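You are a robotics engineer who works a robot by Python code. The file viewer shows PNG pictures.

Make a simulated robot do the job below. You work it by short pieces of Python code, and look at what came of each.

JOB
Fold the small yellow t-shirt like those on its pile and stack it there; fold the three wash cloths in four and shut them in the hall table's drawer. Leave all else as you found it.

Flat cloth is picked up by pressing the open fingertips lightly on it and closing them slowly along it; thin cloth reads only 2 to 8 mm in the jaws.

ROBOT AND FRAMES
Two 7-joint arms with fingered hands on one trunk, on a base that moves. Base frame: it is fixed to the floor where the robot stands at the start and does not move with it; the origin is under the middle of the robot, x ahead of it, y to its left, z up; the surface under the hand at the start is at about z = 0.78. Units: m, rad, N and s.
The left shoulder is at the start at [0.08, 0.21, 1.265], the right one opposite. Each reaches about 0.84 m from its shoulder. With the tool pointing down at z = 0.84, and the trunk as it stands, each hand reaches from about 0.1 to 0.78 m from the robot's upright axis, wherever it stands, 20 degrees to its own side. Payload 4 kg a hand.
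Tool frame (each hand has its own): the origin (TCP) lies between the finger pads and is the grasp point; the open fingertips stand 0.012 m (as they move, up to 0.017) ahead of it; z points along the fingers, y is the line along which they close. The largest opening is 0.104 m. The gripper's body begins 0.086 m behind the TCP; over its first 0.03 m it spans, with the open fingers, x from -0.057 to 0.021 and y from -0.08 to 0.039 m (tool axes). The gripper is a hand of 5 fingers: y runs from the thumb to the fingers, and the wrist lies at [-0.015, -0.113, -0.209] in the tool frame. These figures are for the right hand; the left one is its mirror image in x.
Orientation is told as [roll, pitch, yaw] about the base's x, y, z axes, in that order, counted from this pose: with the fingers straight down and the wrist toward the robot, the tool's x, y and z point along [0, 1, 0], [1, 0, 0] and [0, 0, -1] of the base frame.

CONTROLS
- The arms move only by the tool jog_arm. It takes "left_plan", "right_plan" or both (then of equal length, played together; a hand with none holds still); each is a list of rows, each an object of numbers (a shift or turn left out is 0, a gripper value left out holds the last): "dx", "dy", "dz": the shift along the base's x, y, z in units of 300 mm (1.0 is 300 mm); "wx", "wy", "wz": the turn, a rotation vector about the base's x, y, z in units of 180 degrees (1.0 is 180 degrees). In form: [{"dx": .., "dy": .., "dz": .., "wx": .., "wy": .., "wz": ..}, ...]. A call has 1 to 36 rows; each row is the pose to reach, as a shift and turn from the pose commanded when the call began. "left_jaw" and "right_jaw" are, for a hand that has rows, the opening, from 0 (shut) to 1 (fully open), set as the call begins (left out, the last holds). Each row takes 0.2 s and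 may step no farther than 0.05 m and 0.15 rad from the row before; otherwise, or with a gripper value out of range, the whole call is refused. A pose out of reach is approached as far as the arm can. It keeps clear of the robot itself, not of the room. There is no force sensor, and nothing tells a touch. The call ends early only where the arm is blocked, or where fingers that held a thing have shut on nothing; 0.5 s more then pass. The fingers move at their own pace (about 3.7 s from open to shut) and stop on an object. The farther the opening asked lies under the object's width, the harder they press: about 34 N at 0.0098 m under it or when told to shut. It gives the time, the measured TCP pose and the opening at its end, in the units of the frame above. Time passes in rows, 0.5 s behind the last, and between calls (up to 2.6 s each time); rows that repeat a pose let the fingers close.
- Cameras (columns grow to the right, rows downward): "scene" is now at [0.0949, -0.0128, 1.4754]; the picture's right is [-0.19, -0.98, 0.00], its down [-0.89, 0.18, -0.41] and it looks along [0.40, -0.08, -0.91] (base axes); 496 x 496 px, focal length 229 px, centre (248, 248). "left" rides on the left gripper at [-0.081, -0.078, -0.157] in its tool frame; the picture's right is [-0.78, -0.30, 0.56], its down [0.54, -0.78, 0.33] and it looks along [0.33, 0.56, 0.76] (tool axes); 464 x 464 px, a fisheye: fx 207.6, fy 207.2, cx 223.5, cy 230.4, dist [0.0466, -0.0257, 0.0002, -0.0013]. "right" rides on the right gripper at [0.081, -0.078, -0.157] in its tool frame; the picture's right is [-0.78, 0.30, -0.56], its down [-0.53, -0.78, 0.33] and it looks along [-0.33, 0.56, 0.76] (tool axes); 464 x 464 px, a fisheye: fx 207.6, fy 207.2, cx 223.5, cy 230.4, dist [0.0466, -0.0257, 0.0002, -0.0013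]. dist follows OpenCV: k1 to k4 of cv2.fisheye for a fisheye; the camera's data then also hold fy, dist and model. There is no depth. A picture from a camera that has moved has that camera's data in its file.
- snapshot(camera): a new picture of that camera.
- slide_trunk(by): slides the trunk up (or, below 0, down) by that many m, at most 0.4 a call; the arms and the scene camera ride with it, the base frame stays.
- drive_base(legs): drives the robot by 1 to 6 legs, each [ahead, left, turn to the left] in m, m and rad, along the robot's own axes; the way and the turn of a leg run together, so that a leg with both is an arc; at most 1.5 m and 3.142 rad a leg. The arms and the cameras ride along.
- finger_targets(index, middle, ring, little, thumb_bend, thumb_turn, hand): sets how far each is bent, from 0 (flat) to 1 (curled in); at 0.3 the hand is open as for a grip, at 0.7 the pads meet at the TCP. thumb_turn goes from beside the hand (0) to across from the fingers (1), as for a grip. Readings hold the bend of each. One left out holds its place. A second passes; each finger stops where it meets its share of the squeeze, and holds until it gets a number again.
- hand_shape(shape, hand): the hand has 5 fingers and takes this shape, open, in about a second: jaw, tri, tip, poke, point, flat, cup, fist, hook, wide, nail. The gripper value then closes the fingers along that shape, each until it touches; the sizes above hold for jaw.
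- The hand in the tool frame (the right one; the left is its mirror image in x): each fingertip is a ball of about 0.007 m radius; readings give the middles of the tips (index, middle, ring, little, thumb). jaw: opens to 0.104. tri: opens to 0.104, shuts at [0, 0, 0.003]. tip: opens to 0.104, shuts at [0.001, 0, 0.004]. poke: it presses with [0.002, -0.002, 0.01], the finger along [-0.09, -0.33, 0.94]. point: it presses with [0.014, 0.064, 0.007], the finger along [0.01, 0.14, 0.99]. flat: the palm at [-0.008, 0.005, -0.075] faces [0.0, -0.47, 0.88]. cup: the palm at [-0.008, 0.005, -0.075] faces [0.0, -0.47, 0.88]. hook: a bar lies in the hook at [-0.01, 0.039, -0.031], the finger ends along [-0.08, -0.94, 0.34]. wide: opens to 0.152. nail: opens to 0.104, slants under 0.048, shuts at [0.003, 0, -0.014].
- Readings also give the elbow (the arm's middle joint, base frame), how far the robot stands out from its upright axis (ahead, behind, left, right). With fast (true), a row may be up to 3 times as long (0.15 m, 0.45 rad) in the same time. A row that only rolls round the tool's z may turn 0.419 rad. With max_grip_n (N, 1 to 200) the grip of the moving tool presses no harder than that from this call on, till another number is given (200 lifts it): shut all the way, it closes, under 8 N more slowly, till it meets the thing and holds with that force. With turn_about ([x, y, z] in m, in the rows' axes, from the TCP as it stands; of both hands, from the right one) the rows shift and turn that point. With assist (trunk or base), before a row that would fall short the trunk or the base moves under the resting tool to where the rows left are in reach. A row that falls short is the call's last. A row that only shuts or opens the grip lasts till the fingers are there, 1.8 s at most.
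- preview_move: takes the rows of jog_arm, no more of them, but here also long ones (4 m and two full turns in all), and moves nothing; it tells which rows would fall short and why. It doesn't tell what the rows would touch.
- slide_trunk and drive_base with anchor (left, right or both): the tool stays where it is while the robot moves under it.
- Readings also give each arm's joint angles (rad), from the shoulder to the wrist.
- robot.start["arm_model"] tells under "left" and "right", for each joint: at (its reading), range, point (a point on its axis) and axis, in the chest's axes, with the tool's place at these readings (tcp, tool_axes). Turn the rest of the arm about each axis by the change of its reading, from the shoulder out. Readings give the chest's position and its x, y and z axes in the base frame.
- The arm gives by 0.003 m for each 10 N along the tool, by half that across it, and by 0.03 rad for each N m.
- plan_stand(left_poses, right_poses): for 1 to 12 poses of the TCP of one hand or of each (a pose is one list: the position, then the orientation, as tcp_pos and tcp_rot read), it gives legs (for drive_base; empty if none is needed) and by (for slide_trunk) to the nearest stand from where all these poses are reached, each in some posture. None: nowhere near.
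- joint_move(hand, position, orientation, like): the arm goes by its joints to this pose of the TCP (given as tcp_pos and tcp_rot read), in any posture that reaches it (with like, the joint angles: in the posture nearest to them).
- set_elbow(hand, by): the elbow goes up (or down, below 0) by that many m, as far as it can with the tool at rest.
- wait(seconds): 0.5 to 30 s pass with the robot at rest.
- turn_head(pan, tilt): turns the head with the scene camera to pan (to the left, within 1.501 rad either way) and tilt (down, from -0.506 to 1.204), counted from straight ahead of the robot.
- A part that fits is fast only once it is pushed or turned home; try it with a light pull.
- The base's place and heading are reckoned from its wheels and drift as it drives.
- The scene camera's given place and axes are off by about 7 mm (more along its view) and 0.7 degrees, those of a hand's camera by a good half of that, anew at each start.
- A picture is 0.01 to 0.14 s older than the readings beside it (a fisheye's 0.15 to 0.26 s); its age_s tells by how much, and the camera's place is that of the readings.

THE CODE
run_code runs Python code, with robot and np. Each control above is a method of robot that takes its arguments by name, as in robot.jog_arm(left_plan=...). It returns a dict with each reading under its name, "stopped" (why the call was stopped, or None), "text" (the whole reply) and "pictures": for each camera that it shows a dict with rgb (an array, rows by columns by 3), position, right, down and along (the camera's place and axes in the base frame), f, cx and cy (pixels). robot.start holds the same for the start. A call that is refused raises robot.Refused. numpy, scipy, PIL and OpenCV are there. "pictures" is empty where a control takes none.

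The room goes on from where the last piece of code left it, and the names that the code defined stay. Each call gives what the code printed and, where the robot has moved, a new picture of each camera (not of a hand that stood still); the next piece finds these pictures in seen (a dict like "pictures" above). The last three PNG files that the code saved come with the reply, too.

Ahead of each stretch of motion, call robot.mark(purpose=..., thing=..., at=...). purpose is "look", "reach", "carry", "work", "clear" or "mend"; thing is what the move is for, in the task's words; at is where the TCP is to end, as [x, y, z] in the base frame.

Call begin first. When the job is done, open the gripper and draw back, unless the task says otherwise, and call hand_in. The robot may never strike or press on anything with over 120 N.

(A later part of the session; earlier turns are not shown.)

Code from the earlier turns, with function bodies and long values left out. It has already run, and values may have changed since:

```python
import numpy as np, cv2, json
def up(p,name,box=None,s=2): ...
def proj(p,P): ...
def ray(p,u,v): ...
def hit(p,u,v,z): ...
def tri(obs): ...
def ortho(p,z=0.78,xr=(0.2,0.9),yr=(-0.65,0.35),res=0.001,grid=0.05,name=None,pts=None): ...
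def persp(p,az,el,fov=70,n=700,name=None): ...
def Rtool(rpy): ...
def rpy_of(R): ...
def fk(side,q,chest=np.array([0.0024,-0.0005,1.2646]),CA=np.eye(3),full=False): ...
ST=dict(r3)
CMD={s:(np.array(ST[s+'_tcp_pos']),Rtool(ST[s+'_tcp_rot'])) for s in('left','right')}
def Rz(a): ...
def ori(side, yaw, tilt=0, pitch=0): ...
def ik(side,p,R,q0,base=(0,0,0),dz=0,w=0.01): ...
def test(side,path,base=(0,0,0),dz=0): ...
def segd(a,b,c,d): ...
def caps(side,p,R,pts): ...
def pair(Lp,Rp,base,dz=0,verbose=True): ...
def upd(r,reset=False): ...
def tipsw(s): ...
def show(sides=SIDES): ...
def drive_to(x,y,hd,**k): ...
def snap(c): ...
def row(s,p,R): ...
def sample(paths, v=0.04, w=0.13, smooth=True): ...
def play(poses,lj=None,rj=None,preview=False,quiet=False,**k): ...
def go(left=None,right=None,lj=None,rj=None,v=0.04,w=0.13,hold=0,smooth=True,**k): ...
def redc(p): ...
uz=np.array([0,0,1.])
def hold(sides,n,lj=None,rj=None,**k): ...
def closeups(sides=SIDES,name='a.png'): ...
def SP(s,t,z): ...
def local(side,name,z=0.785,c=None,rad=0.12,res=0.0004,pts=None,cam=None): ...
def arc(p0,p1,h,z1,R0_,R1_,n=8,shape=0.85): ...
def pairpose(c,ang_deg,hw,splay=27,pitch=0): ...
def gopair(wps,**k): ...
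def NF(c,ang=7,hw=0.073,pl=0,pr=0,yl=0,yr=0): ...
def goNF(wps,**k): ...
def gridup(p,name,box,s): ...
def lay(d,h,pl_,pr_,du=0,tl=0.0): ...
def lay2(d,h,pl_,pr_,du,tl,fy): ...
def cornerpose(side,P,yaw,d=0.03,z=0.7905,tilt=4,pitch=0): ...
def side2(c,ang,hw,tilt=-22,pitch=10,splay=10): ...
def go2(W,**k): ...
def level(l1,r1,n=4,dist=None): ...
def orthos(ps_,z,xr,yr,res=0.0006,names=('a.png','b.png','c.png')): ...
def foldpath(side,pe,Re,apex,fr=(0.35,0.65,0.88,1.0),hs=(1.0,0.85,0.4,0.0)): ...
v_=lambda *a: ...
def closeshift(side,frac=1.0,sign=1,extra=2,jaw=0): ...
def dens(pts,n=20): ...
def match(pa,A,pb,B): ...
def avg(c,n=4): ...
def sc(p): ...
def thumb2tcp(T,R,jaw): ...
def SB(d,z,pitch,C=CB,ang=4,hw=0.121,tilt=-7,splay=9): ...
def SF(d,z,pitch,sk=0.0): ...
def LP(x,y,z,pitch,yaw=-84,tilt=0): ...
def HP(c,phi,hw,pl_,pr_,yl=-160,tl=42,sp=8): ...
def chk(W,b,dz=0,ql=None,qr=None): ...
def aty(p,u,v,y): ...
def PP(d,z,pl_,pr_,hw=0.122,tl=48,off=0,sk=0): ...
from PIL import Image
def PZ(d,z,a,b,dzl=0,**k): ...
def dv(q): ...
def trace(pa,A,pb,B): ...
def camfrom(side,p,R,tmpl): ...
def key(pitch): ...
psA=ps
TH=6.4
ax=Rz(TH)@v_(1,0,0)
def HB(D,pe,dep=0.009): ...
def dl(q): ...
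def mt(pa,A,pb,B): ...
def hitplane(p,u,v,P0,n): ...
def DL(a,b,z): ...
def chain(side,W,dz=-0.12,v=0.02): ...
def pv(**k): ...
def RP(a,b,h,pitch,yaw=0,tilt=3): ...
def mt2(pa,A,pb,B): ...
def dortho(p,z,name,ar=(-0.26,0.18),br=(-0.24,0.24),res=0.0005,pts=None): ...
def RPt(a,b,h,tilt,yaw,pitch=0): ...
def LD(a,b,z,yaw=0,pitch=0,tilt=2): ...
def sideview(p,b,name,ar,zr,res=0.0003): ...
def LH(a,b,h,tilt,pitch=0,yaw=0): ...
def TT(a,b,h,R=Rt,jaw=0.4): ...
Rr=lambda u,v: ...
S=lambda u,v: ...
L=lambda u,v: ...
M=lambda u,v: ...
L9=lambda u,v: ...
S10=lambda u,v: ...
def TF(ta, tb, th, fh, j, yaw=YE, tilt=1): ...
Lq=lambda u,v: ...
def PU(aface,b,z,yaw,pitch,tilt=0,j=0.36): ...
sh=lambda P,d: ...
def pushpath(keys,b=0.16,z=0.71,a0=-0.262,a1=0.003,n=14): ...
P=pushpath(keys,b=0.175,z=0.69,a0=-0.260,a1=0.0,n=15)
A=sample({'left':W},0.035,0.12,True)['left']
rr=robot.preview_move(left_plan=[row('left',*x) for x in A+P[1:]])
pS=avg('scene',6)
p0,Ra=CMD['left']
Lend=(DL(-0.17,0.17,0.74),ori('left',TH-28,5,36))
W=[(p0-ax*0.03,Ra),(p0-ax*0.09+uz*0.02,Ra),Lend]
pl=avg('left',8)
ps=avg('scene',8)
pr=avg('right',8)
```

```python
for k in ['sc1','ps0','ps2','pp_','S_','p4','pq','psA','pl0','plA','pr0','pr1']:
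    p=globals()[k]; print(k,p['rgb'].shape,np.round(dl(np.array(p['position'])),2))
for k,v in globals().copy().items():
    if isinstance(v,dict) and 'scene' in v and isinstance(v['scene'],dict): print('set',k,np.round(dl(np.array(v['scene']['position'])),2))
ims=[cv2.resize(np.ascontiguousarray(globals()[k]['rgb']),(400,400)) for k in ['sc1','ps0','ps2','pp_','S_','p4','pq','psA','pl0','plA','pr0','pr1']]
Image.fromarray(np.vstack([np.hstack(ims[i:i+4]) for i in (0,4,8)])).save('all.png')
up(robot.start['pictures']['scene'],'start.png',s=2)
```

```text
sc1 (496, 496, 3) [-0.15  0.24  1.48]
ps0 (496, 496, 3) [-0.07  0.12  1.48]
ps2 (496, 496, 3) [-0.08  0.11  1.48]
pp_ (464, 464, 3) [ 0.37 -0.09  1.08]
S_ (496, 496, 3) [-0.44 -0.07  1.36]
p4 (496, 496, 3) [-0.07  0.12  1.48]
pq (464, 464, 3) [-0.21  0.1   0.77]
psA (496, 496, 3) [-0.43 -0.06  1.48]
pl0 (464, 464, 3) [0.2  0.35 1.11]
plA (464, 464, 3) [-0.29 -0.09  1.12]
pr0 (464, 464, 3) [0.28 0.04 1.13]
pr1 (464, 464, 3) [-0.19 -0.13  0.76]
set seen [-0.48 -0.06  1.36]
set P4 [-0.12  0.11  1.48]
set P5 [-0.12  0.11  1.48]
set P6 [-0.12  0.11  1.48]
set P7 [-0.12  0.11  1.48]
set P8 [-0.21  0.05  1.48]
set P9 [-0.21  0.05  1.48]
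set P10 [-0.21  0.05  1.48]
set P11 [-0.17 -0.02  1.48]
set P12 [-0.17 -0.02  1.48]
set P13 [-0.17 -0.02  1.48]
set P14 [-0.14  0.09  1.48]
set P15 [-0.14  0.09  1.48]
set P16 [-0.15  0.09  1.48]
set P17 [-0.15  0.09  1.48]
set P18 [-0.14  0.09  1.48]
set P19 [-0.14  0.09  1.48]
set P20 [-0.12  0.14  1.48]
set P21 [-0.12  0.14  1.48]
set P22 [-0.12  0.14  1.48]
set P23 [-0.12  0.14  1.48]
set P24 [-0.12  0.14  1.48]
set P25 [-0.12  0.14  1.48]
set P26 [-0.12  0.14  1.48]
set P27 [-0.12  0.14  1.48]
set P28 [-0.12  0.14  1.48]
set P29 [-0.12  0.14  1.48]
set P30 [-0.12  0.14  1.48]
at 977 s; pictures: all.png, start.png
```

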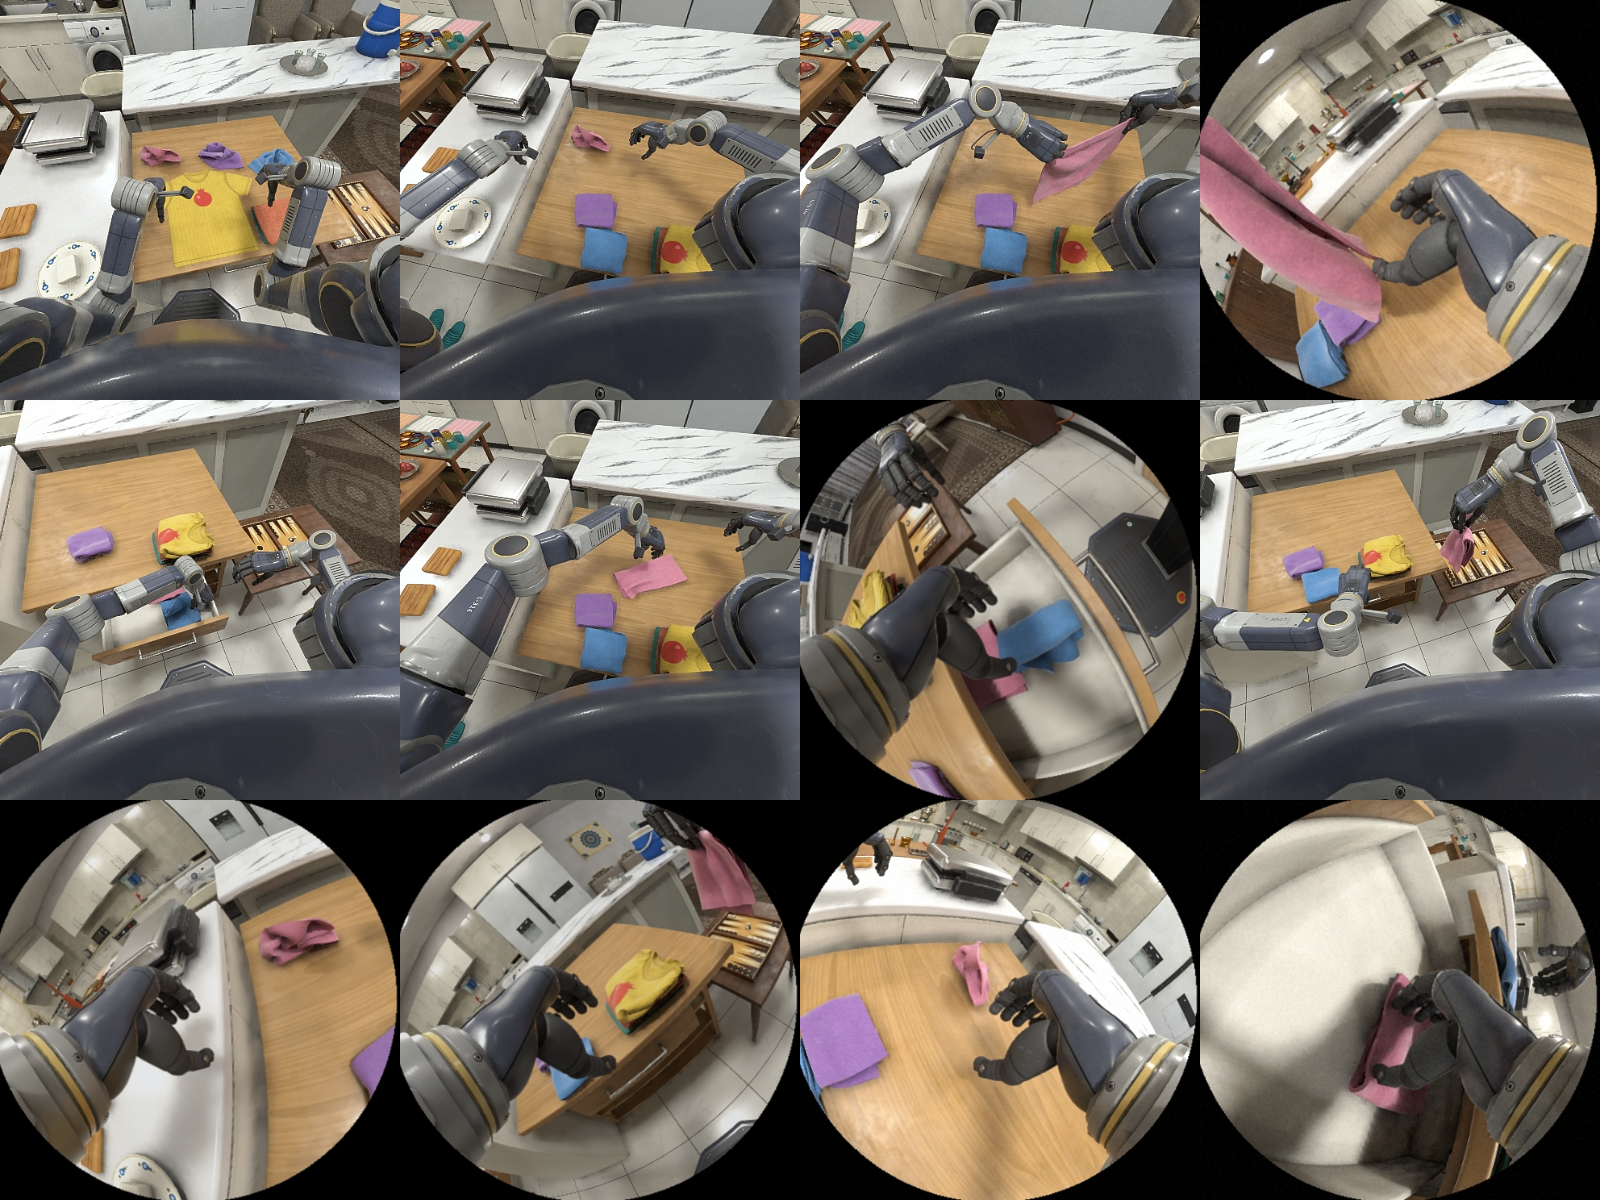

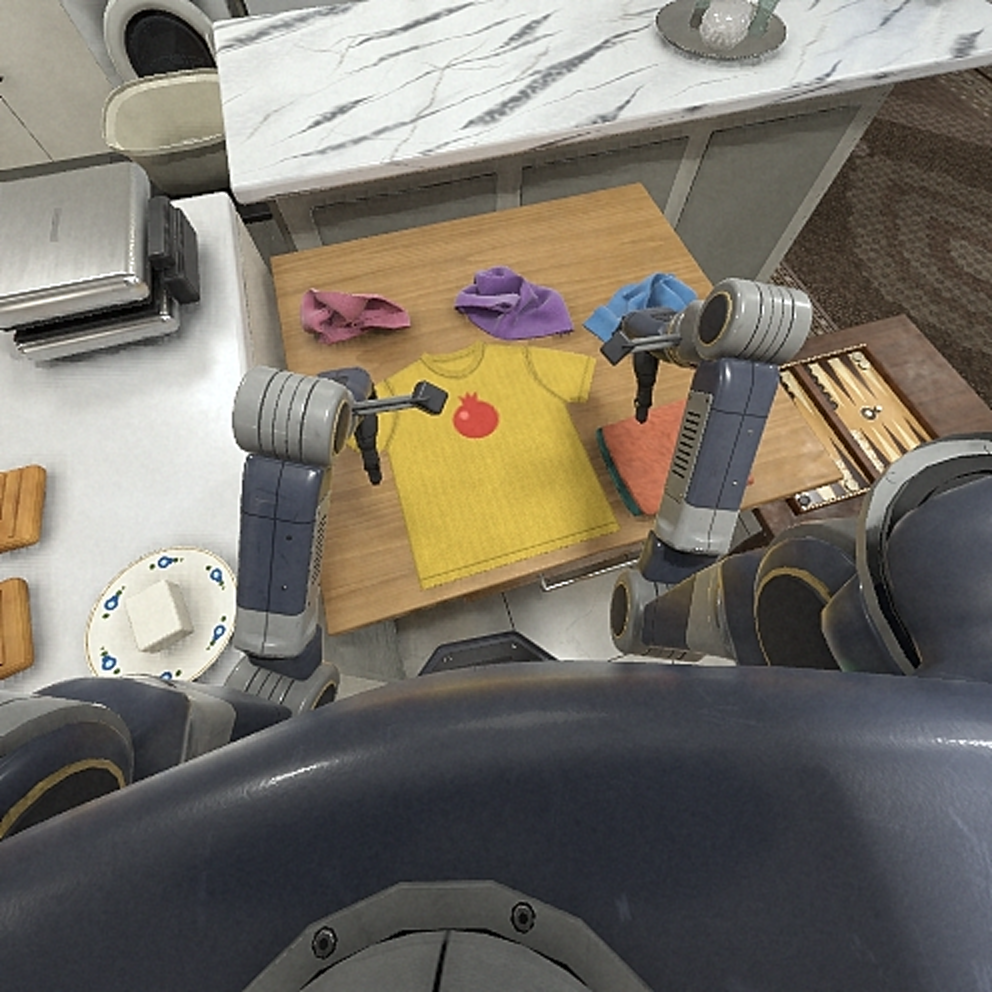

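```python
def rect(p,z,ar,br,res):
    dortho(p,z,'t.png',ar=ar,br=br,res=res); return np.array(Image.open('t.png'))
st0=robot.start['pictures']['scene']
rows=[]
for p in (st0,psA,ps):
    rows.append(np.hstack([rect(p,0.692,(-0.07,0.03),(-0.16,0.16),0.0005),rect(p,0.78,(-0.06,0.04),(-0.36,-0.04),0.0005)]))
Image.fromarray(np.vstack(rows)).save('cmp.png')
Image.fromarray(np.hstack([rect(st0,0.785,(-0.04,0.32),(-0.38,0.04),0.0008),rect(ps,0.785,(-0.04,0.32),(-0.38,0.04),0.0008)])).save('pile.png')
import os; os.remove('t.png')
```

```text
at 977 s; pictures: cmp.png, pile.png
```

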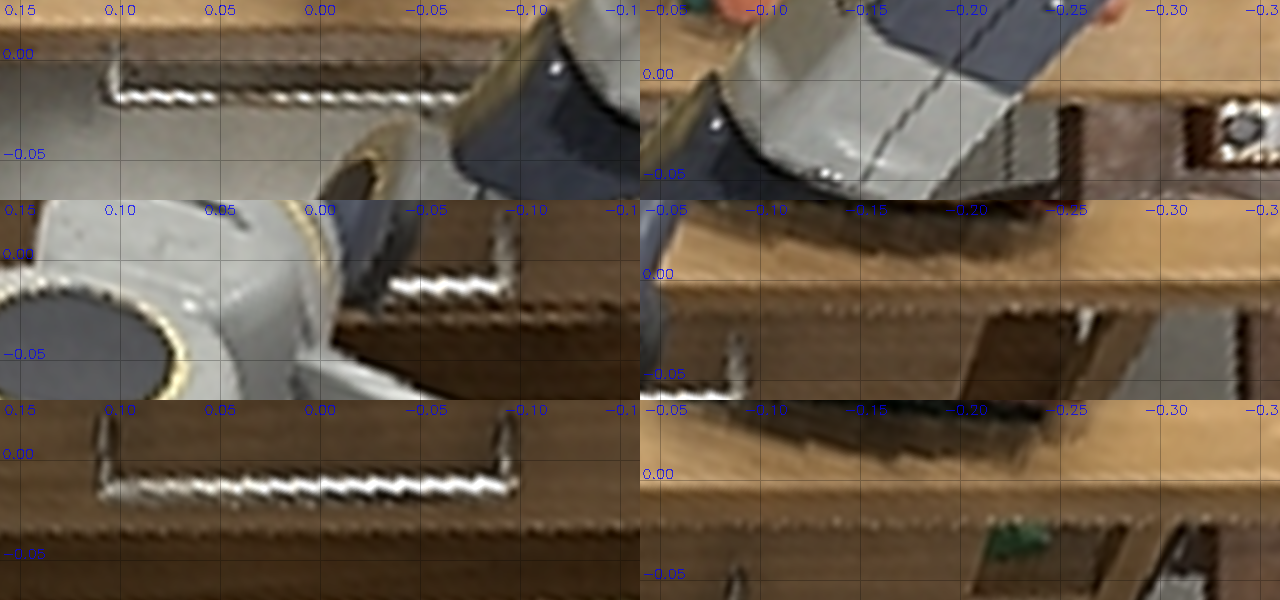

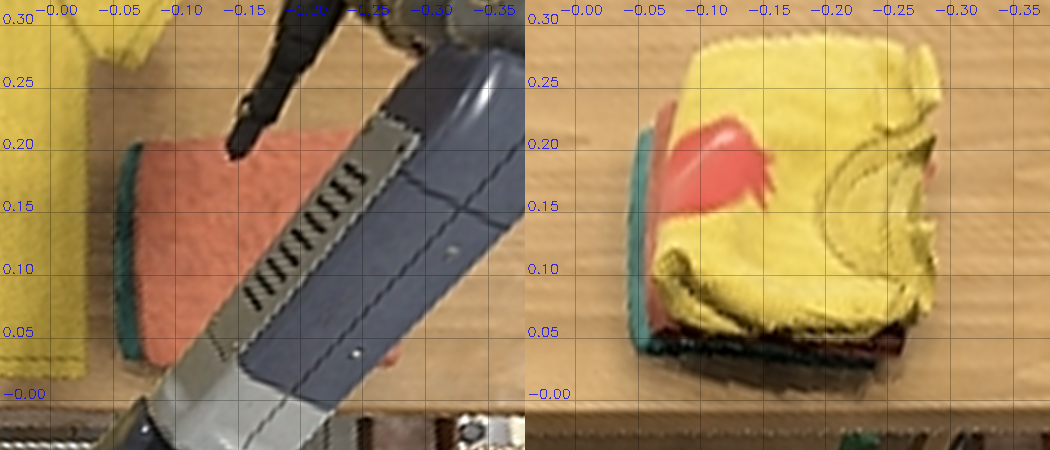

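Request:
hand_in()

```text
Handed in.
```

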